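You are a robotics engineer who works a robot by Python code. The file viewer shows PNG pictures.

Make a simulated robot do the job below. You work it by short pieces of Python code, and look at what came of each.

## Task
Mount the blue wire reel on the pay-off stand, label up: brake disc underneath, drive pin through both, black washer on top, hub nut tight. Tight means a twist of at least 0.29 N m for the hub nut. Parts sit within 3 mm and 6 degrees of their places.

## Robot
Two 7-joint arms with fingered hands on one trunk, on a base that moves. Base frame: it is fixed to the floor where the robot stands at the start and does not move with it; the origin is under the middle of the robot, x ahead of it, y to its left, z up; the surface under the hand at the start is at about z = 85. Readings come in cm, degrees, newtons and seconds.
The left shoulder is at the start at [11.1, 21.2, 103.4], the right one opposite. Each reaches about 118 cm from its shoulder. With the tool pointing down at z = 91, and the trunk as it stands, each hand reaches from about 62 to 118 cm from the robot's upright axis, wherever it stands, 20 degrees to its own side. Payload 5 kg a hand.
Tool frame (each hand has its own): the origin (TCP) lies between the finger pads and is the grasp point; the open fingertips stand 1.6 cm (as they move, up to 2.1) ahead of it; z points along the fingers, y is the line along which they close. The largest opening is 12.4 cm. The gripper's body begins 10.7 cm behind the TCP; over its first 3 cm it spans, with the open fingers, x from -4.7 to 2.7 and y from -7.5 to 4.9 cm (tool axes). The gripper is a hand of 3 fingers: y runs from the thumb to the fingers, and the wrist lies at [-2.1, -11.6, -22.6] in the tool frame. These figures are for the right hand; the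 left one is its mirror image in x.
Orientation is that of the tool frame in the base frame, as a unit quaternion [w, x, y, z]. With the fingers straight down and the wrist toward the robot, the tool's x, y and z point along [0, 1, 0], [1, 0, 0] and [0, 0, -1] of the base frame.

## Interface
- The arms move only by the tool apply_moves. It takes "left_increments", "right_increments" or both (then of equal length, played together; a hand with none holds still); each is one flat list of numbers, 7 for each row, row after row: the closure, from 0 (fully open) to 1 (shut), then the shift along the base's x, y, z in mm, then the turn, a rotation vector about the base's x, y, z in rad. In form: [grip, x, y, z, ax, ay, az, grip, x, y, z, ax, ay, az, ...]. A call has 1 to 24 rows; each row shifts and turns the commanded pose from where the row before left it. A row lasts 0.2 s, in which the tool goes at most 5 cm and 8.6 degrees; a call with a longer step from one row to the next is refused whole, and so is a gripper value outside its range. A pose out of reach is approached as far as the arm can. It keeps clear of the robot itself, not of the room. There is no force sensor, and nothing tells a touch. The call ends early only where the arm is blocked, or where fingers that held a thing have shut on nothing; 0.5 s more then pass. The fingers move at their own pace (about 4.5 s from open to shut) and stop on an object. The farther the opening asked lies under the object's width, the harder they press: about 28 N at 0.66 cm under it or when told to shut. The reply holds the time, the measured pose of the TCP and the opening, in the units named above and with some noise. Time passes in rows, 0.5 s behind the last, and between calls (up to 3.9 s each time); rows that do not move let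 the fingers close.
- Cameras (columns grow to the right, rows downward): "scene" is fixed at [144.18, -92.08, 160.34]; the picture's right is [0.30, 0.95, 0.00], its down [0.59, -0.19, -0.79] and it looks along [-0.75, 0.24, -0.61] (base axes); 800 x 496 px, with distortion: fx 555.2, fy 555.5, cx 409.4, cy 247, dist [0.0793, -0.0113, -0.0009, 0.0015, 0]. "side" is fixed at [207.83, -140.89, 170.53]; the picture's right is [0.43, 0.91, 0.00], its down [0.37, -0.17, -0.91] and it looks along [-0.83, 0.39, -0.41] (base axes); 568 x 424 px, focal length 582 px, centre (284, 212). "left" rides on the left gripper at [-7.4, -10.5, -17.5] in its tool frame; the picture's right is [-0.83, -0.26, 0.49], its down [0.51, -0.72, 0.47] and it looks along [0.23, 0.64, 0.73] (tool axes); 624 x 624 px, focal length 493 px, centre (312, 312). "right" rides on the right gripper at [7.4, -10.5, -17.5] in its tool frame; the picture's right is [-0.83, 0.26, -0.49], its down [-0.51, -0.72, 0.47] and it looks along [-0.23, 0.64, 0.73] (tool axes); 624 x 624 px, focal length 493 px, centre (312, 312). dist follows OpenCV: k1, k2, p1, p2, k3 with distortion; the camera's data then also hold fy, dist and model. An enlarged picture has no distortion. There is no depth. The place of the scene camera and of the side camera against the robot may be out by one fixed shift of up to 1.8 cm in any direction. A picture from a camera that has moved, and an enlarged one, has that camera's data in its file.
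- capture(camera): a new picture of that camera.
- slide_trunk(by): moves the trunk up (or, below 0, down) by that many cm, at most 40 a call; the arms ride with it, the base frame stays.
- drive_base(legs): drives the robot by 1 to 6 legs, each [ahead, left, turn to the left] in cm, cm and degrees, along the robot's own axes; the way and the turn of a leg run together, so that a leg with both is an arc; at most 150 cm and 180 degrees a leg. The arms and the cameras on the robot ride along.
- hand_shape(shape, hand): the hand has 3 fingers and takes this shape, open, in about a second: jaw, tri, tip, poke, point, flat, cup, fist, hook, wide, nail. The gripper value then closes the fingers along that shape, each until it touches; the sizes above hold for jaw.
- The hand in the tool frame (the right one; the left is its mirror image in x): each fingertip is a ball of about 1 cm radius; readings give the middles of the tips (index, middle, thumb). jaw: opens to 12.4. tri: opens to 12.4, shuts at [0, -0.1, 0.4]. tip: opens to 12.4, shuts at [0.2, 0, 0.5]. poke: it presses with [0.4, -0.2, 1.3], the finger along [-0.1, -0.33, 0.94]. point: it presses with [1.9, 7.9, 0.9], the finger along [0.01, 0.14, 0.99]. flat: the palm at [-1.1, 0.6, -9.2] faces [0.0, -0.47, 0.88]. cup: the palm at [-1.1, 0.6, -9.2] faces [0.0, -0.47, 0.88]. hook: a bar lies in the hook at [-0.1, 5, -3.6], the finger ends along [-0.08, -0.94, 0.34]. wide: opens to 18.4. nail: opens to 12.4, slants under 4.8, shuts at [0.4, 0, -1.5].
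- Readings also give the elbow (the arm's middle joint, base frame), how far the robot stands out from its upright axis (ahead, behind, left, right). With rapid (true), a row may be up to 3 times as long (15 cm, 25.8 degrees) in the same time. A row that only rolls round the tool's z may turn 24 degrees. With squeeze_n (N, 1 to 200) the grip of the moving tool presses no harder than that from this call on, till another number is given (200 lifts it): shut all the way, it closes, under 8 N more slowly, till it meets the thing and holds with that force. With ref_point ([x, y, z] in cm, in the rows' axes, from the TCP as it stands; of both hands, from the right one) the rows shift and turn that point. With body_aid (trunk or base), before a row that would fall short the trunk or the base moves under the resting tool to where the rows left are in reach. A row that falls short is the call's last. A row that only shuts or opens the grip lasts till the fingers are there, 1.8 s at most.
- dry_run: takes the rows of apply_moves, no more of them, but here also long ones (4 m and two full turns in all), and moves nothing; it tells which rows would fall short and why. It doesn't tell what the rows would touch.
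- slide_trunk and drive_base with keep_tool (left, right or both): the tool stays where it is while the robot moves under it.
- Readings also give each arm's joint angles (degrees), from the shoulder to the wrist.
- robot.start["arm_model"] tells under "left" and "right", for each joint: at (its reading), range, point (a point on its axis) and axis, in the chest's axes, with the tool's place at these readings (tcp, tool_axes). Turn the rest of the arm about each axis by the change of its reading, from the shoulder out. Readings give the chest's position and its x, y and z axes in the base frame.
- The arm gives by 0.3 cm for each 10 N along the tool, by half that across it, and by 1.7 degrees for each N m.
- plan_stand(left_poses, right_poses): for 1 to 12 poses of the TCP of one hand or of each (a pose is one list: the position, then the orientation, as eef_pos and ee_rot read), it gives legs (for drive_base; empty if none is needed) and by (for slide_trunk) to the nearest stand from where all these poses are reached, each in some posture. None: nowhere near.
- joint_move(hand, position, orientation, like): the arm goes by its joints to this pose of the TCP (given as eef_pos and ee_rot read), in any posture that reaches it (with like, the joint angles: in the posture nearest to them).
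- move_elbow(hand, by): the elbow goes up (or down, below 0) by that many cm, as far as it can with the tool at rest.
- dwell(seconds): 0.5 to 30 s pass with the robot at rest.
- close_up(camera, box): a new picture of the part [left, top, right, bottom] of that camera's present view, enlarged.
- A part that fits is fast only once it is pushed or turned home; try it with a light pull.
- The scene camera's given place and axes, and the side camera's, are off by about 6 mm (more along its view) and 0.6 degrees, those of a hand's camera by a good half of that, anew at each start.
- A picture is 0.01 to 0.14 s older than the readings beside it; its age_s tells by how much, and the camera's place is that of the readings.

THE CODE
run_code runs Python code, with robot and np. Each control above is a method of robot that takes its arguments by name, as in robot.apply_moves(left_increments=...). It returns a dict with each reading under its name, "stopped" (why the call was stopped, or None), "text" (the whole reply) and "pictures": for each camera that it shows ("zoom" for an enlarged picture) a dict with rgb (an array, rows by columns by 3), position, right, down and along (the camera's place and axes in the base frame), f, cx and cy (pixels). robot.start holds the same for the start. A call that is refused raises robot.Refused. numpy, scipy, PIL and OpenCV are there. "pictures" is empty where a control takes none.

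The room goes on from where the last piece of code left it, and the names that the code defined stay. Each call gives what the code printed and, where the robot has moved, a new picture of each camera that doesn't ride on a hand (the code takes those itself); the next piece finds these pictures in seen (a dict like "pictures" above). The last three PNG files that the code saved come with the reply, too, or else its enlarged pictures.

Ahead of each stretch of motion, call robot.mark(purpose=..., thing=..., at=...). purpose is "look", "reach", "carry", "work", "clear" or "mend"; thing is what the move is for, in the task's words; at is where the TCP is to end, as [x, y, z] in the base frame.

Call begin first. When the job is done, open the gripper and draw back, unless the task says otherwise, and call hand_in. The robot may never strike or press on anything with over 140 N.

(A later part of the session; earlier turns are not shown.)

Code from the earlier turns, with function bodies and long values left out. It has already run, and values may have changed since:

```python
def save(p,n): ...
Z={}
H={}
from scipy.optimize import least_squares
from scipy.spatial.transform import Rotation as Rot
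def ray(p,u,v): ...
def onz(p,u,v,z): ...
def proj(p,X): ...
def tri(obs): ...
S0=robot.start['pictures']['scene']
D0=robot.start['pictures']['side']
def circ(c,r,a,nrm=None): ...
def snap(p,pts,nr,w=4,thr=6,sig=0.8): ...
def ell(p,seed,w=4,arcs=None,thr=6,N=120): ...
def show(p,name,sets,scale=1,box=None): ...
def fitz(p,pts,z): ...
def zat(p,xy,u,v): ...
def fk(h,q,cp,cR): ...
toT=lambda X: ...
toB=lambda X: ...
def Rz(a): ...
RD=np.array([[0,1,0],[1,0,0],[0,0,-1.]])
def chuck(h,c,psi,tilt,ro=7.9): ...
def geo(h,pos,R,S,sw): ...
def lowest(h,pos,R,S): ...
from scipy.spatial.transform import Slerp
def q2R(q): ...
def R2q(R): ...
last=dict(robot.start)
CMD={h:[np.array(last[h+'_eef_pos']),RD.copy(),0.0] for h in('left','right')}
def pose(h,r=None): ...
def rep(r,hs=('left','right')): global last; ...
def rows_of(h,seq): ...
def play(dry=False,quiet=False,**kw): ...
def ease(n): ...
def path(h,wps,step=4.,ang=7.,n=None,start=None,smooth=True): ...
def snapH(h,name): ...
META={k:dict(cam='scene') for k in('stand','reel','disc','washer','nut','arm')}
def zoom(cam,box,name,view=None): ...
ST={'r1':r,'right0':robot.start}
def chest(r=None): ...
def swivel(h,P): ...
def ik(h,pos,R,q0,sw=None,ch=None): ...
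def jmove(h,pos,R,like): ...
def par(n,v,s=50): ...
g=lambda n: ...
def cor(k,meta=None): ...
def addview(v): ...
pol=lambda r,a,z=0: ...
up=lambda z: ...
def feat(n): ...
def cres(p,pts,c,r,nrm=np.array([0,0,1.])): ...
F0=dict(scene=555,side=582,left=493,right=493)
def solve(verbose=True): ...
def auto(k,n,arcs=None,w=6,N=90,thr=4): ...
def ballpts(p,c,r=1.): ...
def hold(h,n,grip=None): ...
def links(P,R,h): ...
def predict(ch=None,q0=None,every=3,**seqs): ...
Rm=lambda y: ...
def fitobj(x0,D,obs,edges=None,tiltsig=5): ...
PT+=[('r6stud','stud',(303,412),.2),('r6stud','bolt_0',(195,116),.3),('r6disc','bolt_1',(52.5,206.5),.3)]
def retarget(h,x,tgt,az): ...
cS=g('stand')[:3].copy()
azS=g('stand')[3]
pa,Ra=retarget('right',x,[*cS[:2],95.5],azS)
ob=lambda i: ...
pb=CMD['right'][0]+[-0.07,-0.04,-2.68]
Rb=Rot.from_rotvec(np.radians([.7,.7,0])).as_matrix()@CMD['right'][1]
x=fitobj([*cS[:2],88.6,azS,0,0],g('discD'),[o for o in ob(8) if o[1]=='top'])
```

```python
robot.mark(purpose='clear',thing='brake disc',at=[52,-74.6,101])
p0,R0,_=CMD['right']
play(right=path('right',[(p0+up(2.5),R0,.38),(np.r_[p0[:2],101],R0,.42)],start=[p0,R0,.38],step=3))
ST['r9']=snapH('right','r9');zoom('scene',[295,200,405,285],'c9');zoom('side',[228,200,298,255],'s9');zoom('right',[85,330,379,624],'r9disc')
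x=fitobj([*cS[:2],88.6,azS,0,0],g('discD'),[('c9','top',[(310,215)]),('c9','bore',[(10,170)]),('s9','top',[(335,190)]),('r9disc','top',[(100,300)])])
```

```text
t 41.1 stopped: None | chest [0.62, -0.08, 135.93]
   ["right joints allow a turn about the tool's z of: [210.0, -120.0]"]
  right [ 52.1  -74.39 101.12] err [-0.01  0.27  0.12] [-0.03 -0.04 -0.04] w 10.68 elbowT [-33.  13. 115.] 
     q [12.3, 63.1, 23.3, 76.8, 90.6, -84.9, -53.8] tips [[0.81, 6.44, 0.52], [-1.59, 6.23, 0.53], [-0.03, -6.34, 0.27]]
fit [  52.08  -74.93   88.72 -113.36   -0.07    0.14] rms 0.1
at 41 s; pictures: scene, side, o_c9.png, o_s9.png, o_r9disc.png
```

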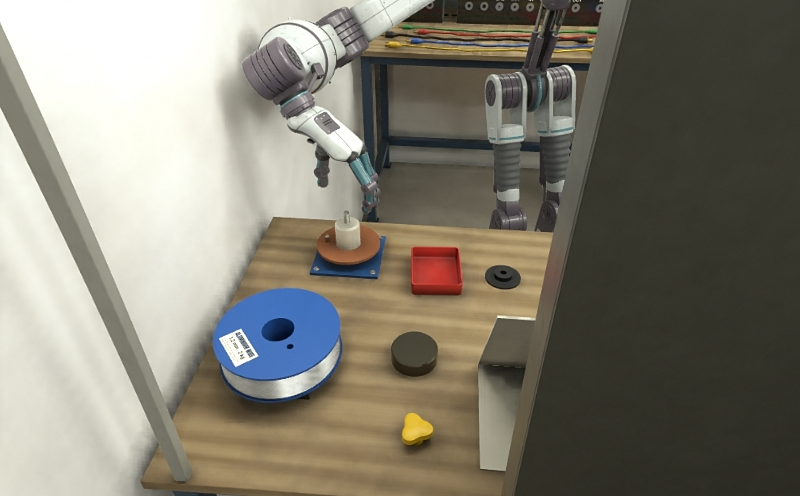

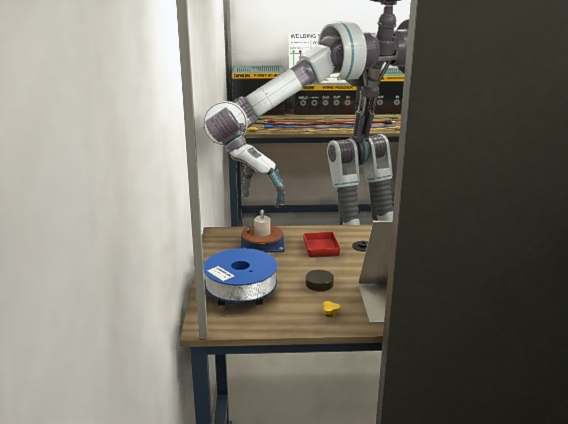

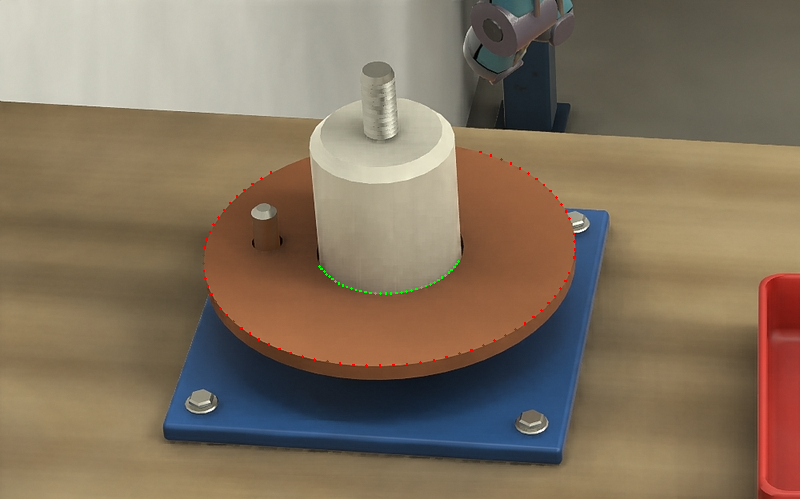

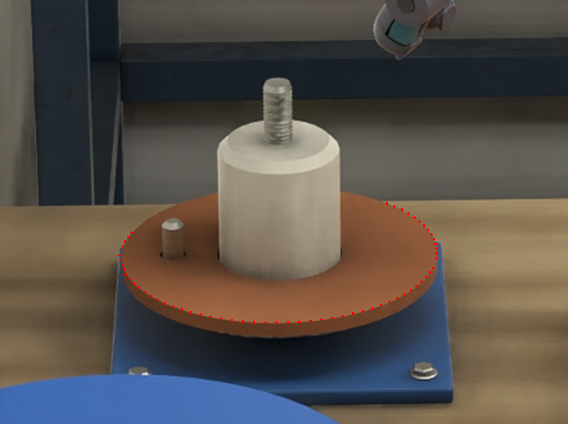

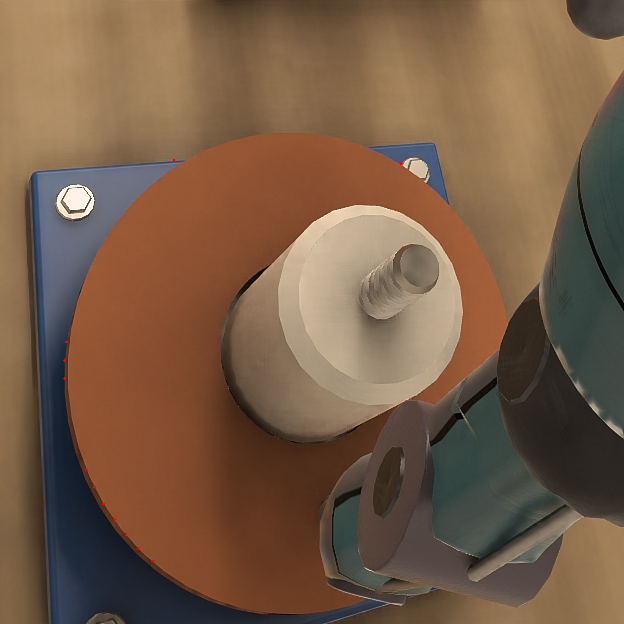

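```python
TIPS={'right':np.array([[.85,4.5,.55],[-1.6,4.5,.55],[0,-4.5,.35]]),'left':np.array([[-.85,3.75,.55],[1.6,3.75,.55],[0,-3.75,.35]])}
TILT={'right':55,'left':30}
def grasp(h,gap=0.,dz=-1.25):
    """pose in the reel frame (origin top centre, +x toward the left hand)"""
    T=TIPS[h]
    if h=='left': R=Rot.from_euler('y',TILT[h],degrees=True).as_matrix()@RD;a,b=T[1],T[0]
    else: R=Rot.from_euler('y',-TILT[h],degrees=True).as_matrix()@Rz(-90)@RD;a,b=T[2],T[0]
    v=R@(a-b);L=np.linalg.norm(v);w=np.cross(v/L,[0,1,0]);R=Rot.from_rotvec(w*(np.arcsin(np.linalg.norm(w))/max(np.linalg.norm(w),1e-9))).as_matrix()@R
    ro=np.sqrt(10.58**2-L*L/4)+gap
    return np.array([ro if h=='left' else -ro,0,dz])-R@(a+b)/2,R
def at(h,c,psi,gap=0.,dz=-1.25,Rt=np.eye(3)):
    p,R=grasp(h,gap,dz);M=Rt@Rz(psi-22.6);return np.array(c)+M@p,M@R
cR_=g('reel')[:3].copy();print(toT(cR_),toT(cS),g('reel'),g('stand'))
def chest_at(d,n,hd):
    M=Rz(hd-22.6);return toB([d,n,0])+M@[0.7,0,135.9],M@np.array([[0.9752,0,-0.2213],[0,1,0],[0.2213,0,0.9752]]).T
keys=[(cR_,38),(cR_+up(9.5),36),((cR_+cS)/2*[1,1,0]+up(103.3),10),(np.r_[cS[:2],103.3],-19),(np.r_[cS[:2],96],-19),(np.r_[cS[:2],96],52),(np.r_[cS[:2],96],-21),(np.r_[cS[:2],94],-21)]
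def dense(keys,m=3):
    o=[keys[0]]
    for a,b in zip(keys,keys[1:]): o+=[(a[0]+(b[0]-a[0])*t,a[1]+(b[1]-a[1])*t) for t in np.arange(1,m+1)/m]
    return o
for stand_,swr,swl in(((-44,57,-48),30,80),((-44,52,-42),25,80),((-46,60,-58),35,80)):
    ch=chest_at(*stand_);K=dense(keys);sq={h:[at(h,*k) for k in K] for h in('left','right')}
    q0={'right':ik('right',*sq['right'][0],[30,20,0,70,0,-50,-60],swr,ch)[0],'left':ik('left',*sq['left'][0],last['left_joint angles'],swl,ch)[0]}
    print('==',stand_);predict(ch=ch,q0=q0,**sq)
```

```text
[43.43 15.51 93.42] [13.45 21.8  88.  ] [ 77.46 -92.27  93.42  16.85] [  52.19  -74.94   88.   -113.36]
== (-44, 57, -48)
0  l e0.0 q[89, 31, -76, 32, -109, 83, -93] sw80 el[17, 53, 126] wall13 tab14 sign18 r e0.0 q[59, -3, -43, 56, 34, -34, 63] sw30 el[-30, 17, 104] wall1 tab10 sign44 arms 20
3  l e0.0 q[93, 33, -72, 37, -112, 90, -94] sw76 el[19, 54, 130] wall13 tab24 sign21 r e0.0 q[60, -3, -40, 67, 27, -45, 71] sw28 el[-30, 17, 105] wall1 tab17 sign46 arms 19
6  l e0.0 q[89, 44, -74, 71, -108, 92, -97] sw79 el[20, 63, 128] wall12 tab24 sign24 r e0.0 q[35, -3, -39, 105, -15, -70, 98] sw13 el[-41, 29, 92] wall12 tab20 sign47 arms 18
9  l e0.0 q[89, 46, -76, 92, -106, 92, -107] sw81 el[21, 65, 127] wall11 tab24 sign30 r e0.0 q[16, -10, -48, 120, -55, -89, 113] sw-5 el[-47, 45, 89] wall25 tab20 sign51 arms 15
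12  l e0.0 q[84, 45, -78, 90, -110, 87, -107] sw82 el[20, 65, 124] wall11 tab17 sign28 r e0.0 q[12, -7, -47, 114, -56, -82, 120] sw-7 el[-50, 45, 88] wall25 tab12 sign48 arms 15
15  l e0.0 q[77, 56, -73, 107, -109, 96, -31] sw82 el[20, 74, 123] wall22 tab17 sign27 r e0.0 q[44, 30, -47, 103, 51, -42, 61] sw49 el[-58, 8, 100] wall0 tab12 sign56 arms 24
18  l e0.0 q[84, 45, -78, 90, -110, 86, -109] sw82 el[20, 64, 124] wall11 tab17 sign28 r e0.0 q[10, -10, -46, 113, -59, -81, 120] sw-11 el[-50, 48, 89] wall25 tab12 sign47 arms 15
21  l e0.0 q[83, 45, -78, 89, -111, 85, -109] sw82 el[20, 64, 124] wall11 tab15 sign28 r e0.0 q[9, -10, -45, 112, -60, -79, 122] sw-11 el[-50, 48, 89] wall25 tab10 sign47 arms 15
== (-44, 52, -42)
0  l e0.0 q[89, 28, -76, 34, -110, 83, -94] sw80 el[17, 52, 126] wall13 tab14 sign18 r e0.0 q[52, 0, -38, 67, 23, -39, 70] sw25 el[-31, 14, 100] wall1 tab9 sign44 arms 20
3  l e0.0 q[93, 30, -74, 39, -111, 90, -95] sw76 el[18, 53, 129] wall13 tab24 sign21 r e0.0 q[54, 0, -35, 76, 19, -50, 75] sw23 el[-30, 14, 101] wall1 tab15 sign46 arms 19
6  l e0.0 q[90, 42, -74, 73, -108, 92, -99] sw79 el[19, 63, 128] wall12 tab24 sign25 r e0.0 q[31, -3, -37, 110, -21, -74, 100] sw9 el[-40, 26, 91] wall12 tab20 sign47 arms 17
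9  l e0.0 q[88, 44, -76, 94, -107, 92, -109] sw80 el[19, 65, 127] wall11 tab24 sign31 r e0.0 q[13, -11, -48, 121, -61, -92, 115] sw-8 el[-47, 42, 89] wall25 tab20 sign51 arms 14
12  l e0.0 q[83, 43, -78, 92, -111, 87, -109] sw81 el[19, 65, 124] wall11 tab17 sign28 r e0.0 q[11, -7, -49, 116, -60, -87, 124] sw-7 el[-50, 40, 88] wall25 tab12 sign48 arms 15
15  l e0.0 q[76, 54, -72, 109, -110, 97, -34] sw80 el[18, 74, 122] wall22 tab17 sign27 r e0.0 q[42, 36, -50, 111, 40, -40, 77] sw54 el[-58, 1, 102] wall-5 tab12 sign56 arms 24
18  l e0.0 q[84, 43, -78, 92, -111, 87, -111] sw81 el[19, 64, 124] wall11 tab17 sign29 r e0.0 q[13, -6, -50, 115, -60, -91, 127] sw-5 el[-49, 39, 88] wall25 tab12 sign47 arms 14
21  l e0.0 q[82, 43, -78, 91, -112, 85, -111] sw81 el[18, 64, 123] wall11 tab15 sign28 r e0.0 q[12, -6, -50, 113, -61, -89, 129] sw-5 el[-50, 39, 88] wall25 tab10 sign47 arms 14
== (-46, 60, -58)
0  l e0.0 q[87, 41, -72, 32, -109, 83, -93] sw80 el[17, 52, 126] wall13 tab14 sign18 r e0.0 q[69, -18, -51, 30, 57, -25, 43] sw35 el[-28, 23, 113] wall1 tab10 sign44 arms 20
3  l e0.0 q[92, 43, -69, 36, -113, 91, -94] sw75 el[18, 54, 129] wall13 tab24 sign21 r e0.0 q[69, -13, -50, 47, 40, -36, 64] sw35 el[-30, 20, 112] wall1 tab19 sign46 arms 19
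6  l e0.0 q[86, 54, -70, 71, -108, 92, -98] sw79 el[20, 63, 128] wall12 tab24 sign24 r e0.0 q[42, -7, -46, 95, -11, -66, 100] sw17 el[-42, 30, 95] wall12 tab20 sign47 arms 18
9  l e0.0 q[85, 56, -72, 92, -106, 91, -107] sw81 el[21, 65, 128] wall11 tab24 sign30 r e0.0 q[21, -12, -53, 113, -49, -87, 113] sw-1 el[-47, 46, 90] wall25 tab20 sign51 arms 15
12  l e0.0 q[81, 55, -74, 90, -109, 86, -107] sw83 el[20, 65, 125] wall11 tab17 sign28 r e0.0 q[18, -9, -52, 108, -51, -80, 120] sw-2 el[-50, 47, 89] wall25 tab12 sign48 arms 15
15  l e0.0 q[74, 66, -70, 107, -106, 93, -30] sw85 el[20, 74, 126] wall22 tab17 sign27 r e0.0 q[50, 18, -51, 92, 58, -44, 50] sw44 el[-57, 15, 100] wall2 tab12 sign56 arms 24
18  l e0.0 q[81, 55, -75, 90, -109, 85, -109] sw83 el[20, 64, 125] wall11 tab17 sign28 r e0.0 q[11, -15, -48, 107, -57, -75, 117] sw-13 el[-49, 53, 90] wall25 tab12 sign47 arms 15
21  l e0.0 q[80, 55, -75, 89, -110, 84, -109] sw84 el[20, 64, 124] wall11 tab15 sign28 r e0.0 q[11, -14, -48, 105, -57, -73, 119] sw-13 el[-50, 53, 90] wall25 tab10 sign47 arms 15
at 41 s; pictures: none, as the robot has not moved
```

```python
TILT['right']=50
def links(P,R,h):
    s=1 if h=='left' else -1
    L=[(P[1]+(P[3]-P[1])*t,6.) for t in(.35,.5,.65,.8)]+[(P[3],6.8)]+[(P[3]+(P[5]-P[3])*t,r) for t,r in((.2,5.5),(.48,7.6),(.62,7.6),(.8,5.5),(1,5.4))]
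    L+=[(P[7]+R@np.array(v),r) for v,r in(((2*s,-7,-17),4),((1*s,-3,-13),4),((0,2,-10.5),3.3),((-7.4*s,-11,-18.3),2.2))]
    return np.array([l[0] for l in L]),np.array([l[1] for l in L])
hp=tri([(cor(S0,dict(cam='scene')),494,88),(cor(D0,dict(cam='side')),333,152)]);print('hip',hp)
STAND=(-43,56,-45)
keys=[(cR_,33),(cR_+up(9.5),31),((cR_+cS)/2*[1,1,0]+up(103.3),5),(np.r_[cS[:2],103.3],-27),(np.r_[cS[:2],96],-27),(np.r_[cS[:2],96],42),(np.r_[cS[:2],96],-28),(np.r_[cS[:2],94],-28)]
park=(toB([24,19,102.5]),at('right',cR_,22)[1])
seq=path('right',[(CMD['right'][0]+[1,0,2.5],Slerp([0,1],Rot.from_matrix([CMD['right'][1],park[1]]))(.3).as_matrix(),.42),(*park,.42)],ang=7.5)
Q=predict(right=seq,every=4);Q['left']=np.array(last['left_joint angles'])
r0=np.r_[toT([0,0,0])[:2],22.6];r1=np.array([STAND[0],STAND[1],0.]);r2=np.array(STAND,float)
for t in np.linspace(0.25,1,4):
    ch=chest_at(*(r0+(r1-r0)*t));Q['right']=predict(ch=ch,q0=Q,right=[park])['right']
Pl,Rl=fk('left',Q['left'],*ch);print('left at',toT(Pl[7]))
for t in np.linspace(0.2,1,5):
    ch=chest_at(*(r1+(r2-r1)*t));Q=predict(ch=ch,q0=Q,left=[(Pl[7],Rl)],right=[park])
print('approach')
Q=predict(ch=ch,q0=Q,every=4,left=path('left',[(*at('left',cR_,33,2,6),0),(*at('left',cR_,33),0)],n=9,start=[Pl[7],Rl,0]),right=path('right',[(*at('right',cR_,33,2,3),0),(*at('right',cR_,33),0)],n=9,start=[*park,0]))
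print('carry');K=dense(keys);Q=predict(ch=ch,q0=Q,**{h:[at(h,*k) for k in K] for h in('left','right')})
```

```text
hip (array([-21.79,  -6.69,  85.44]), [0.07, 0.07])
0  r e0.0 q[12, 63, 25, 77, 90, -84, -52] sw56 el[-34, 14, 115] wall5 tab23 sign41
4  r e0.0 q[4, 56, 37, 85, 85, -73, -28] sw49 el[-38, 14, 110] wall5 tab25 sign43
8  r e0.0 q[3, 48, 42, 91, 71, -64, 0] sw42 el[-41, 17, 105] wall7 tab25 sign44
12  r e0.0 q[8, 39, 43, 96, 48, -59, 30] sw32 el[-41, 23, 100] wall11 tab23 sign45
16  r e0.0 q[19, 29, 43, 99, 19, -64, 58] sw16 el[-37, 32, 95] wall12 tab21 sign45
19  r e0.0 q[27, 23, 44, 98, 3, -67, 70] sw6 el[-33, 38, 94] wall13 tab21 sign44
0  r e0.0 q[24, 20, 35, 106, 2, -71, 75] sw9 el[-33, 34, 93] wall13 tab21 sign44
0  r e0.0 q[22, 17, 26, 113, -1, -73, 79] sw11 el[-33, 30, 91] wall13 tab21 sign44
0  r e0.0 q[20, 14, 17, 120, -4, -76, 83] sw12 el[-33, 27, 90] wall13 tab20 sign44
0  r e0.0 q[18, 12, 8, 125, -7, -79, 85] sw12 el[-32, 25, 89] wall13 tab20 sign44
left at [ 25.05  42.35 121.55]
0  l e0.0 q[106, 27, -83, 107, -122, 96, -95] sw86 el[9, 88, 138] wall34 tab44 sign33 r e0.0 q[24, 9, -1, 121, -8, -78, 85] sw10 el[-33, 25, 90] wall13 tab20 sign44 arms 17
0  l e0.0 q[105, 38, -82, 112, -122, 98, -92] sw86 el[12, 88, 138] wall34 tab44 sign33 r e0.0 q[28, 7, -11, 116, -8, -76, 85] sw10 el[-33, 25, 91] wall13 tab20 sign44 arms 17
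0  l e0.0 q[105, 49, -82, 118, -121, 100, -90] sw86 el[15, 88, 138] wall34 tab44 sign33 r e0.0 q[33, 5, -21, 111, -8, -75, 86] sw12 el[-34, 25, 92] wall13 tab21 sign44 arms 17
0  l e0.0 q[105, 60, -81, 123, -121, 102, -88] sw85 el[17, 88, 137] wall34 tab44 sign33 r e0.0 q[37, 2, -30, 106, -6, -73, 89] sw15 el[-35, 24, 93] wall13 tab21 sign44 arms 17
0  l e0.0 q[106, 72, -81, 127, -120, 103, -87] sw85 el[18, 88, 137] wall34 tab44 sign33 r e0.0 q[42, 0, -40, 101, -3, -71, 92] sw20 el[-36, 22, 95] wall13 tab21 sign44 arms 17
approach
0  l e0.0 q[104, 70, -82, 123, -120, 102, -86] sw85 el[19, 86, 136] wall32 tab42 sign30 r e0.0 q[43, 0, -40, 99, -2, -69, 91] sw20 el[-36, 22, 96] wall12 tab20 sign43 arms 16
4  l e0.0 q[97, 50, -83, 77, -111, 91, -86] sw85 el[22, 70, 132] wall19 tab29 sign18 r e0.0 q[50, 1, -39, 81, 11, -55, 81] sw25 el[-33, 18, 99] wall4 tab14 sign44 arms 22
8  l e0.0 q[90, 27, -80, 29, -106, 81, -99] sw83 el[17, 51, 126] wall12 tab14 sign19 r e0.0 q[54, -1, -40, 67, 16, -44, 76] sw26 el[-30, 18, 101] wall2 tab10 sign43 arms 17
carry
0  l e0.0 q[90, 27, -80, 29, -106, 81, -99] sw83 el[17, 51, 126] wall12 tab14 sign19 r e0.0 q[54, -1, -40, 67, 16, -44, 76] sw26 el[-30, 18, 101] wall2 tab10 sign43 arms 17
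3  l e0.0 q[96, 29, -80, 34, -106, 88, -99] sw82 el[19, 53, 131] wall12 tab24 sign22 r e0.0 q[56, -2, -38, 75, 14, -55, 79] sw25 el[-29, 17, 103] wall3 tab18 sign45 arms 17
6  l e0.0 q[94, 41, -81, 70, -104, 89, -102] sw84 el[21, 62, 130] wall11 tab24 sign25 r e0.0 q[35, -2, -40, 108, -21, -81, 102] sw14 el[-38, 27, 93] wall14 tab20 sign46 arms 16
9  l e0.0 q[95, 42, -85, 91, -102, 87, -113] sw86 el[21, 64, 130] wall11 tab24 sign32 r e0.0 q[19, -12, -50, 117, -61, -103, 116] sw-3 el[-42, 43, 90] wall27 tab20 sign49 arms 13
12  l e0.0 q[90, 42, -86, 89, -106, 82, -113] sw87 el[21, 63, 127] wall11 tab17 sign30 r e0.0 q[14, -11, -48, 112, -62, -95, 122] sw-8 el[-46, 45, 89] wall27 tab13 sign46 arms 13
15  l e0.0 q[85, 53, -83, 105, -107, 91, -41] sw86 el[21, 73, 126] wall20 tab17 sign27 r e0.0 q[35, 30, -41, 115, 28, -53, 78] sw43 el[-58, 11, 97] wall5 tab13 sign56 arms 23
18  l e0.0 q[90, 42, -86, 89, -106, 82, -114] sw87 el[21, 63, 127] wall11 tab17 sign30 r e0.0 q[16, -9, -50, 111, -60, -98, 125] sw-4 el[-45, 43, 89] wall27 tab13 sign45 arms 13
21  l e0.0 q[88, 41, -87, 88, -107, 81, -114] sw87 el[21, 63, 126] wall11 tab15 sign29 r e0.0 q[16, -8, -50, 110, -59, -97, 127] sw-4 el[-46, 43, 89] wall27 tab11 sign45 arms 13
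at 41 s; pictures: none, as the robot has not moved
```

```python
print('wall',[toT(onz(cor(H['r5'],dict(cam='right')),u,v,0)) for u,v in[(103,0),(137,141)]],toT(onz(cor('arm'),232,478,0)),'edge',toT(onz(cor(H['r2'],dict(cam='right')),509,609,85)),toT(onz(cor(H['r2'],dict(cam='right')),283,143,85)))
STAND=(-41,55,-45)
robot.mark(purpose='reach',thing='blue wire reel',at=[float(v) for v in at('right',cR_,28)[0]])
seq=path('right',[(CMD['right'][0]+[1,0,2.5],Slerp([0,1],Rot.from_matrix([CMD['right'][1],park[1]]))(.3).as_matrix(),.48),(*park,.62)],ang=7.5)
def leg_to(d,n,hd):
    x,y,h=last['robot x, y, heading'];v=(Rz(-h)@(toB([d,n,0])-[x,y,0]))[:2];th=np.radians(hd-22.6-h)
    V=np.array([[np.sin(th),-(1-np.cos(th))],[1-np.cos(th),np.sin(th)]])/th
    return [*map(float,np.linalg.solve(V,v)),float(np.degrees(th))]
if play(dry=True,right=seq):
    r=play(right=seq)
    if not r['stopped']:
        L=leg_to(STAND[0],STAND[1],0);print(L)
        r=robot.drive_base(legs=[L],keep_tool='right');rep(r);x,y,h=r['robot x, y, heading'];print(toT([x,y,0]),h+22.6)
ST['l1']=snapH('left','l1');ST['r10']=snapH('right','r10')
```

```text
wall [array([221.81,  -2.77,   0.  ]), array([153.57,  -1.44,   0.  ])] [-120.06    1.81    0.  ] edge [ 0.3   1.92 85.  ] [65.31  0.84 85.  ]
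every row is in reach
right fingertips at the last pose, as now bent (base frame): [[61.1, -88.0, 102.4], [59.6, -87.7, 100.5], [61.6, -75.2, 102.6]]
t 45.6 stopped: None | chest [0.59, -0.1, 135.94]
   ["right joints allow a turn about the tool's z of: [190.0, -320.0]"]
  right [ 60.8  -81.64 102.52] err [-0.06 -0.06  0.02] [ 0.24  0.01 -0.13] w 7.08 elbowT [-34.  36.  95.] 
     q [24.0, 25.8, 41.0, 98.1, 5.0, -67.1, 74.6] tips [[0.77, 4.47, 0.5], [-1.64, 4.49, 0.62], [0.06, -4.61, 0.44]]
[19.162110146861046, -20.007458128746933, -22.5]
t 51.6 stopped: None | chest [15.8, -23.44, 135.89]
  left [ 72.72 -61.73 121.61] err [  4.73 -48.1    0.17] [  0.     0.   -22.59] w 12.35 elbowT [  9.  87. 138.] 
     q [105.8, 17.1, -83.0, 102.0, -122.5, 92.9, -98.0] tips [[-0.91, 7.05, 0.42], [1.59, 7.23, 0.49], [-0.01, -7.26, 0.17]]
  right [ 61.16 -81.46 102.23] err [ 0.3   0.12 -0.27] [-0.08  0.03 -0.28] w 7.08 elbowT [-31.  30.  88.] 
     q [17.4, 3.6, 12.7, 128.1, -9.7, -77.9, 77.1] tips [[0.77, 4.47, 0.5], [-1.64, 4.49, 0.62], [0.06, -4.61, 0.44]]
[-40.76  55.47   0.  ] 0.10000000000000142
at 52 s; pictures: scene, side, l1.png, r10.png
```

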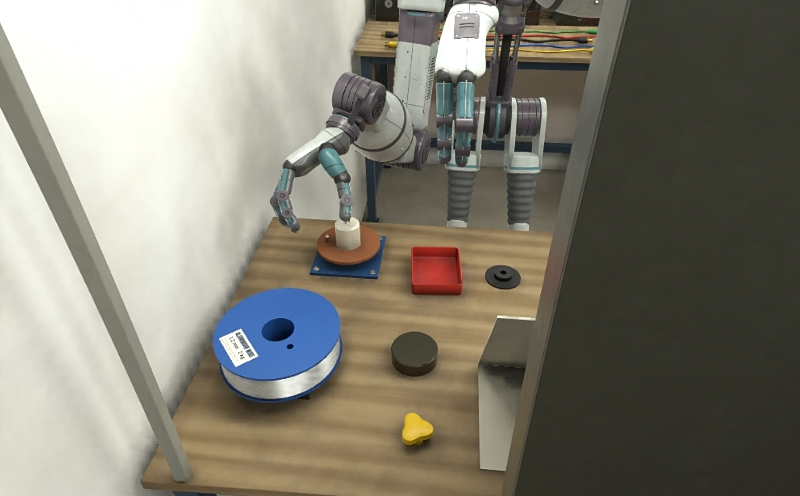

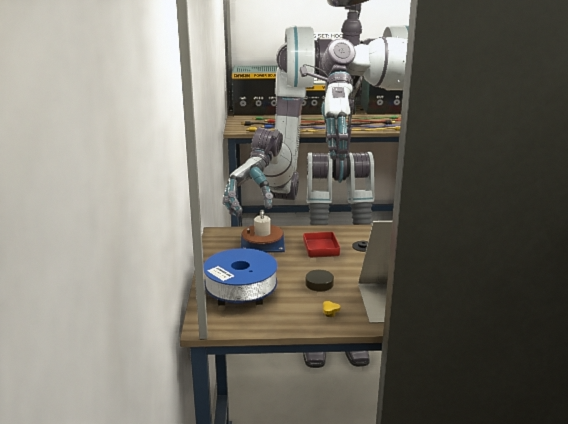

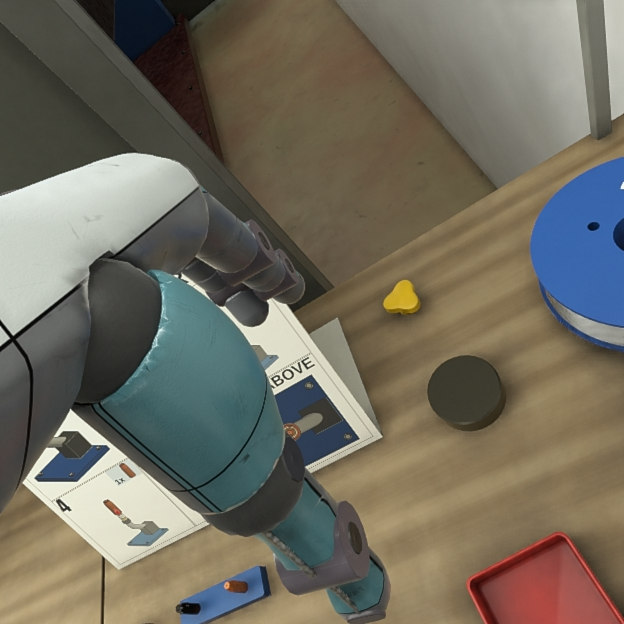

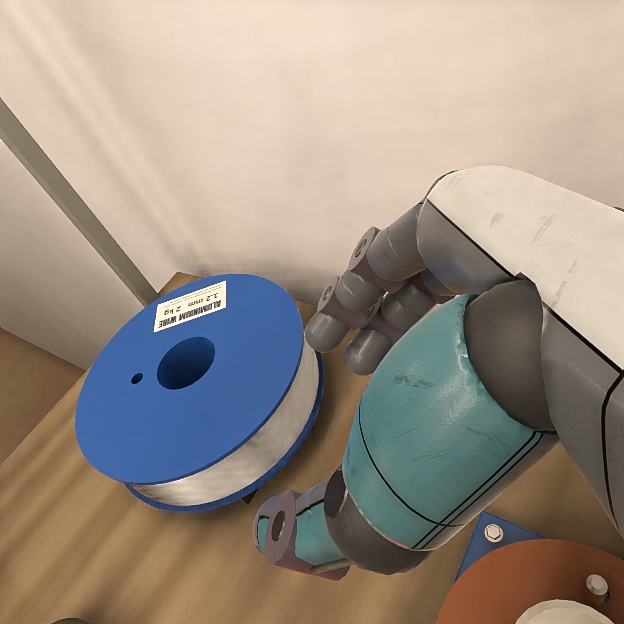

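```python
zoom('right',[65,255,335,525],'r10reel','r10');zoom('left',[370,265,434,329],'l1nut','l1');zoom('left',[424,150,624,350],'l1reel','l1')
r=robot.drive_base(legs=[[0,0,-45]],keep_tool='both')
for h in('left','right'): CMD[h][:2]=list(pose(h,r))
rep(r);x,y,h=r['robot x, y, heading'];print(toT([x,y,0]),h+22.6)
def meas(n=8):
    rs=[robot.capture(camera='side') for _ in range(n)]
    return rs
rr=robot.capture(camera='right');print([k for k in rr if k!='pictures'])
for i in range(3): print(robot.capture(camera='right')['pictures']['right']['position'])
zoom('right',[65,255,335,525],'r11reel','r11');zoom('scene',[260,120,400,240],'c11hand');zoom('side',[215,150,295,220],'s11hand');ST['r11']=r
```

```text
t 58.3 stopped: None | chest [15.41, -23.56, 135.92]
  left [ 73.26 -61.07 121.48] err [0. 0. 0.] [0. 0. 0.] w 12.35 elbowT [ 20.  88. 136.] 
     q [103.8, 72.3, -79.2, 127.3, -120.3, 103.6, -87.3] tips [[-0.91, 7.05, 0.42], [1.59, 7.23, 0.49], [-0.01, -7.26, 0.17]]
  right [ 61.93 -81.08 102.47] err [0. 0. 0.] [0. 0. 0.] w 7.08 elbowT [-32.  37.  93.] 
     q [30.0, -14.8, -25.6, 104.5, -12.2, -69.7, 71.1] tips [[0.77, 4.47, 0.5], [-1.64, 4.49, 0.62], [0.06, -4.61, 0.44]]
[-40.49  55.51   0.  ] -44.49999999999999
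['stopped', 'text', 'taken']
[ 54.18 -70.66 119.69]
[ 54.18 -70.66 119.69]
[ 54.18 -70.66 119.69]
at 58 s; pictures: scene, side, r11reel.png, c11hand.png, s11hand.png
```

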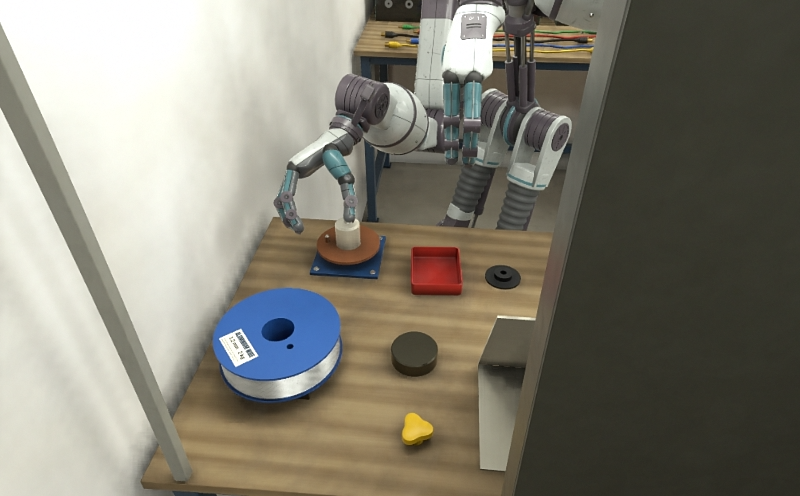

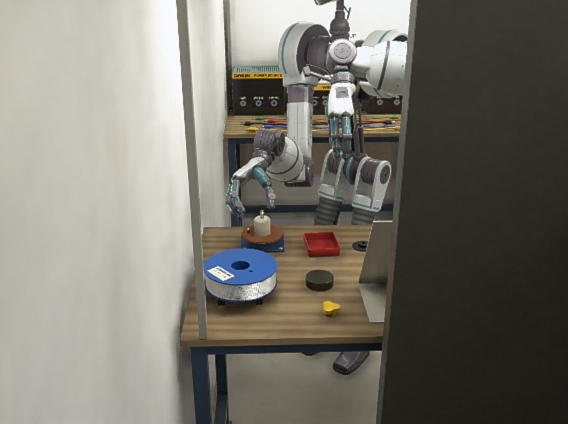

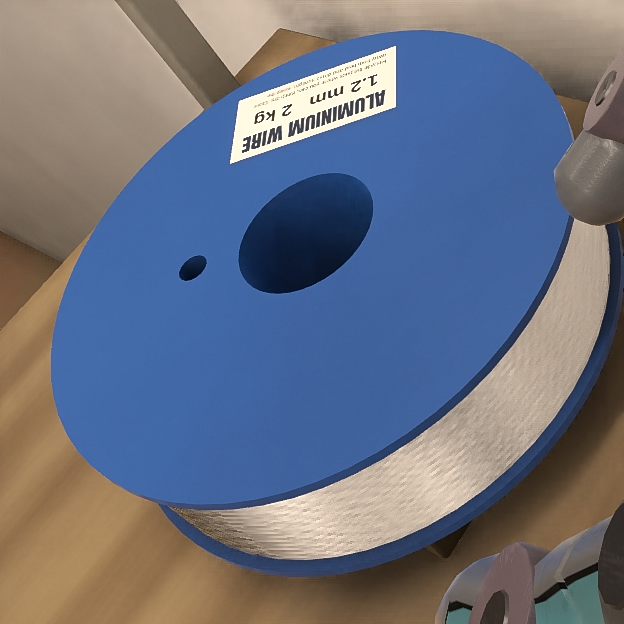

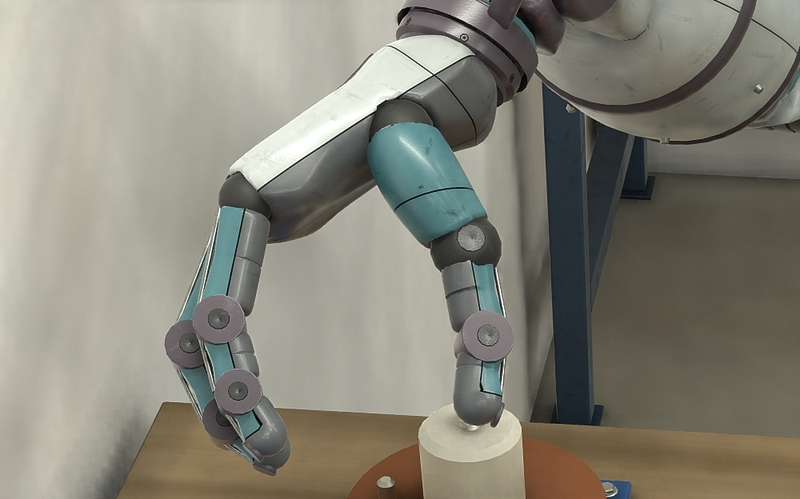

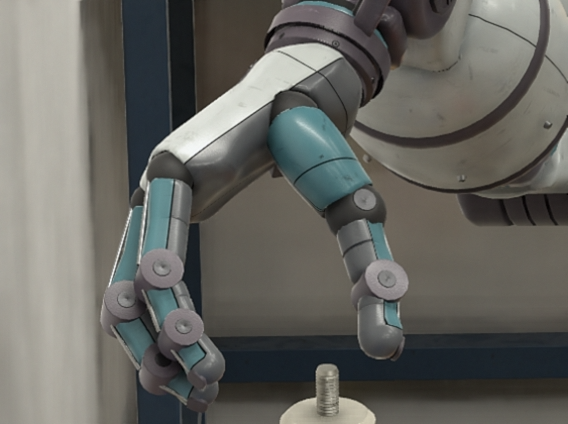

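```python
RDm=np.r_[g('reelD'),5.5];print(g('reel'))
for k in('r10reel','r11reel'): fitobj([*g('reel'),0,0],RDm,[(k,'top',[(130,320)]),(k,'bore',None),(k,'hole',None)],tiltsig=.1)
fitobj([*g('reel'),0,0],RDm,[('l1reel','top',[(170,290)]),('l1reel','bore',[(120,240)]),('l1reel','hole',None)],tiltsig=.1)
p,R=pose('right');T11=p+np.array(last['right_fingertips'])@R.T
for k in('c11hand','s11hand'): show(Z[k],'o_'+k+'.png',[ballpts(cor(k),c) for c in T11])
for n,a,b in[('thumb IP',(488,335),(386,279)),('thumb MCP',(471,237),(365,199)),('idx DIP',(238,391),(184,327)),('idx PIP',(218,318),(161,269))]:
    X,e=tri([(cor('c11hand'),*a),(cor('s11hand'),*b)]);print(n,(X-p)@R,e)
TIPS['right']=np.array([[.8,4.48,.52],[-1.62,4.49,.58],[0.03,-4.58,.4]])
PSI0=28
sq=dict(left=path('left',[(*at('left',cR_,PSI0,2,7),.555),(*at('left',cR_,PSI0,1.3,-1.8),.555)],n=16),right=path('right',[(*at('right',cR_,PSI0,2.5,2),.62),(*at('right',cR_,PSI0,1.0,-1.8),.62)],n=16))
predict(every=5,**sq);play(dry=True,**sq)
```

```text
[ 77.46 -92.27  93.42  16.85]
fit [ 77.48 -92.17  93.27  16.98  -0.    -0.01] rms 0.2
fit [ 77.41 -92.22  93.16  16.88  -0.    -0.01] rms 0.2
fit [ 77.69 -92.4   93.16  16.67   0.05   0.03] rms 0.19
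thumb IP [ 0.97 -5.57 -2.21] [0.01, 0.01]
thumb MCP [ 1.65 -5.62 -6.43] [0.0, 0.0]
idx DIP [ 1.84  5.16 -1.32] [0.01, 0.01]
idx PIP [ 1.97  5.45 -4.54] [0.03, 0.03]
0  l e0.0 q[103, 71, -80, 125, -120, 103, -87] sw84 el[20, 87, 136] wall33 tab43 sign29 r e0.0 q[31, -15, -25, 103, -12, -69, 71] sw-5 el[-32, 36, 93] wall13 tab21 sign42 arms 17
5  l e0.0 q[98, 58, -81, 98, -116, 96, -86] sw85 el[23, 77, 134] wall24 tab35 sign20 r e0.0 q[35, -13, -22, 95, -5, -63, 67] sw-3 el[-30, 33, 94] wall8 tab13 sign43 arms 20
10  l e0.0 q[95, 40, -81, 57, -108, 89, -94] sw83 el[23, 62, 131] wall15 tab25 sign20 r e0.0 q[40, -12, -19, 84, 2, -56, 62] sw-1 el[-29, 29, 96] wall3 tab12 sign44 arms 24
15  l e0.0 q[90, 27, -80, 31, -106, 80, -103] sw83 el[20, 52, 126] wall12 tab14 sign17 r e0.0 q[41, -12, -18, 76, 3, -50, 61] sw-2 el[-28, 29, 96] wall3 tab9 sign42 arms 19
every row is in reach
left fingertips at the last pose, as now bent (base frame): [[92.2, -92.0, 90.0], [92.0, -89.5, 89.9], [79.9, -92.3, 97.4]]
right fingertips at the last pose, as now bent (base frame): [[67.3, -97.7, 91.5], [65.7, -97.6, 89.7], [66.4, -88.6, 91.5]]
at 58 s; pictures: scene, side, o_l1reel.png, o_c11hand.png, o_s11hand.png
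```

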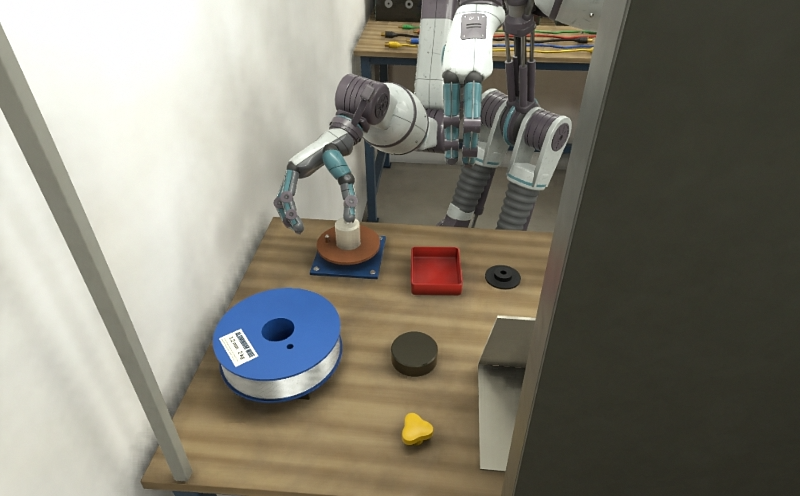

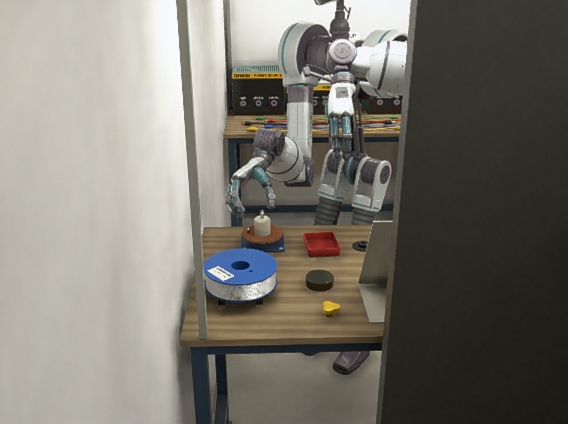

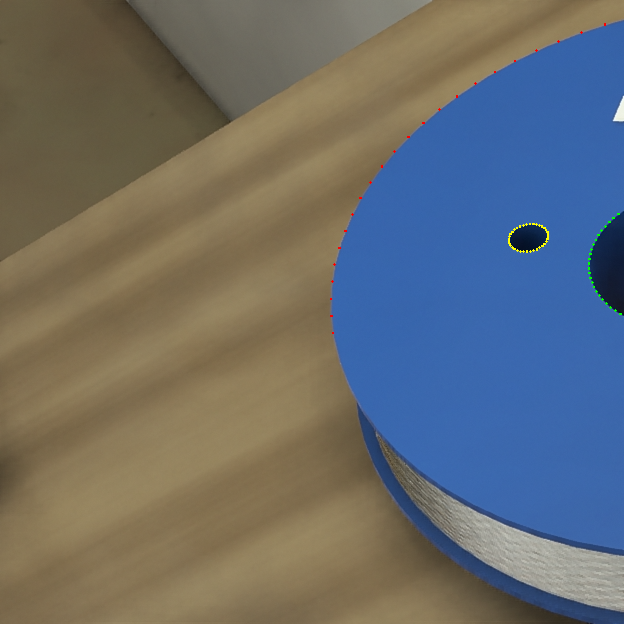

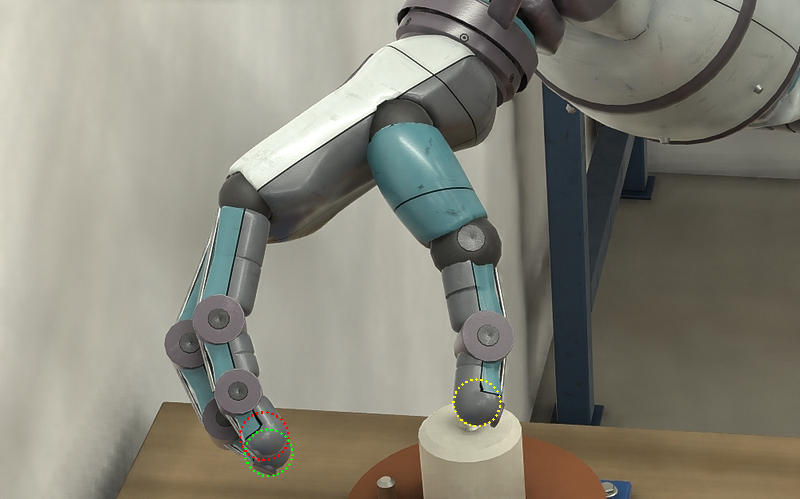

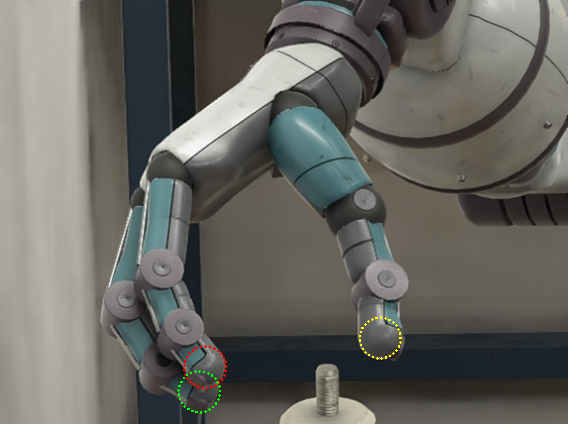

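```python
def line(p,a,b,z,w=3,thr=3):
    a=np.array(a,float);b=np.array(b,float);d=(b-a)/np.linalg.norm(b-a);q=a+np.outer(np.linspace(.05,.95,12),b-a)
    pts=snap(p,q,np.tile([d[1],-d[0]],(12,1)),w=w,thr=thr);P=np.array([toT(onz(p,u,v,z)) for u,v in pts]);k=np.polyfit(P[:,0],P[:,1],1)
    print('d %.0f..%.0f  n mid %.2f slope %.4f'%(P[:,0].min(),P[:,0].max(),P[:,1].mean(),k[0]))
R_=lambda n:cor(H[n],dict(cam='right'))
print('wall');line(R_('r5'),(103,0),(137,141),0);line(R_('r1'),(84,0),(100,95),0);line(R_('r2'),(28,0),(65,124),0);line(R_('r10'),(0,329),(88,370),0);line(H['l1'],(335,0),(497,189),0);line(R_('r3'),(5,0),(28,56),0)
print('table side');line(cor(S0,dict(cam='scene')),(273,217),(228,308),85);line(cor('cw'),(487,0),(402,170),85);line(cor('cw'),(350,280),(278,428),85);line(R_('r1'),(308,280),(366,470),85)
```

```text
wall
d 156..217  n mid -1.57 slope -0.0115
d 172..221  n mid -1.22 slope -0.0067
d 155..203  n mid -1.55 slope -0.0109
d 195..266  n mid -1.53 slope -0.0067
d 149..331  n mid -2.46 slope -0.0115
d 171..183  n mid -1.33 slope -0.0123
table side
d 2..25  n mid 1.39 slope -0.0096
Traceback (most recent call last):
  File "code31", line 8, in <module>
    print('table side');line(cor(S0,dict(cam='scene')),(273,217),(228,308),85);line(cor('cw'),(487,0),(402,170),85);line(cor('cw'),(350,280),(278,428),85);line(R_('r1'),(308,280),(366,470),85)
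                                                                                    ~~~^^^^^^
  File "code15", line 13, in cor
    p=dict(Z[k] if isinstance(k,str) else k);m=meta or META[k];c=m['cam']
                                                       ~~~~^^^
KeyError: 'cw'
at 58 s; pictures: none, as the robot has not moved
```

```python
PSI0=20;cR_=np.array([77.46,-92.24,93.42])
robot.mark(purpose='reach',thing='blue wire reel',at=[float(v) for v in at('right',cR_,PSI0)[0]])
sq=dict(left=path('left',[(*at('left',cR_,PSI0,2,7),.555),(*at('left',cR_,PSI0,1.0,-1.8),.555)],n=18),right=path('right',[(*at('right',cR_,PSI0,2.5,2),.62),(*at('right',cR_,PSI0,.9,-1.8),.62)],n=18))
Q=predict(every=6,**sq)
if play(dry=True,**sq): play(**sq,squeeze_n=200)
def tipsW(h): p,R=pose(h);return p+np.array(last[h+'_fingertips'])@R.T
def tiprel(c):
    for h in('left','right'):
        T=tipsW(h)-c;print(h,'r',np.linalg.norm(T[:,:2],axis=1),'az',np.degrees(np.arctan2(T[:,1],T[:,0]))+22.6,'dz',T[:,2])
tiprel(cR_);snapH('left','l12');zoom('scene',[170,250,380,430],'c12');zoom('side',[190,225,300,320],'s12')
```

```text
0  l e0.0 q[103, 71, -79, 125, -120, 103, -87] sw84 el[20, 87, 136] wall34 tab43 sign29 r e0.0 q[31, -15, -25, 104, -12, -69, 71] sw-5 el[-32, 36, 93] wall13 tab21 sign42 arms 17
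6  l e0.0 q[98, 57, -81, 95, -116, 94, -90] sw85 el[23, 76, 134] wall23 tab34 sign20 r e0.0 q[34, -14, -23, 95, -10, -63, 72] sw-4 el[-31, 34, 94] wall9 tab13 sign42 arms 20
12  l e0.0 q[95, 35, -81, 48, -107, 87, -105] sw83 el[22, 58, 131] wall13 tab25 sign20 r e0.0 q[38, -13, -21, 85, -9, -57, 73] sw-2 el[-29, 31, 95] wall5 tab11 sign42 arms 21
17  l e0.0 q[91, 22, -80, 23, -105, 78, -115] sw83 el[18, 48, 126] wall10 tab14 sign19 r e0.0 q[38, -14, -21, 79, -10, -51, 74] sw-3 el[-29, 32, 95] wall5 tab9 sign40 arms 15
every row is in reach
left fingertips at the last pose, as now bent (base frame): [[91.8, -94.1, 90.0], [91.9, -91.6, 89.9], [79.6, -92.6, 97.4]]
right fingertips at the last pose, as now bent (base frame): [[66.7, -96.2, 91.5], [65.1, -95.9, 89.7], [67.1, -87.0, 91.5]]
t 62.6 stopped: None | chest [15.38, -23.53, 135.93]
   ["left joints allow a turn about the tool's z of: [50.0, 0.0]", "right joints allow a turn about the tool's z of: [140.0, -360.0]"]
  left [ 86.02 -92.73  93.78] err [ 0.05  0.27 -0.19] [-0.08  0.08  0.11] w 5.52 elbowT [ 18.  49. 126.] 
     q [90.1, 23.1, -79.3, 24.1, -106.4, 78.8, -113.9] tips [[-0.78, 3.66, 0.57], [1.48, 3.65, 0.55], [0.05, -3.85, 0.45]]
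  right [ 66.13 -91.5   91.49] err [-0.27  0.25 -0.11] [ 0.18 -0.25  0.3 ] w 7.08 elbowT [-32.  19.  97.] 
     q [46.2, 0.5, -41.3, 79.4, -2.9, -52.9, 95.9] tips [[0.77, 4.47, 0.5], [-1.64, 4.49, 0.62], [0.06, -4.61, 0.44]]
left r [11.49 11.54  5.02] az [15.61 26.87 19.37] dz [-1.97 -1.95  1.9 ]
right r [11.57 12.86 11.73] az [-138.2  -141.34  175.8 ] dz [-1.93 -3.85 -1.89]
at 63 s; pictures: scene, side, l12.png, c12.png, s12.png
```

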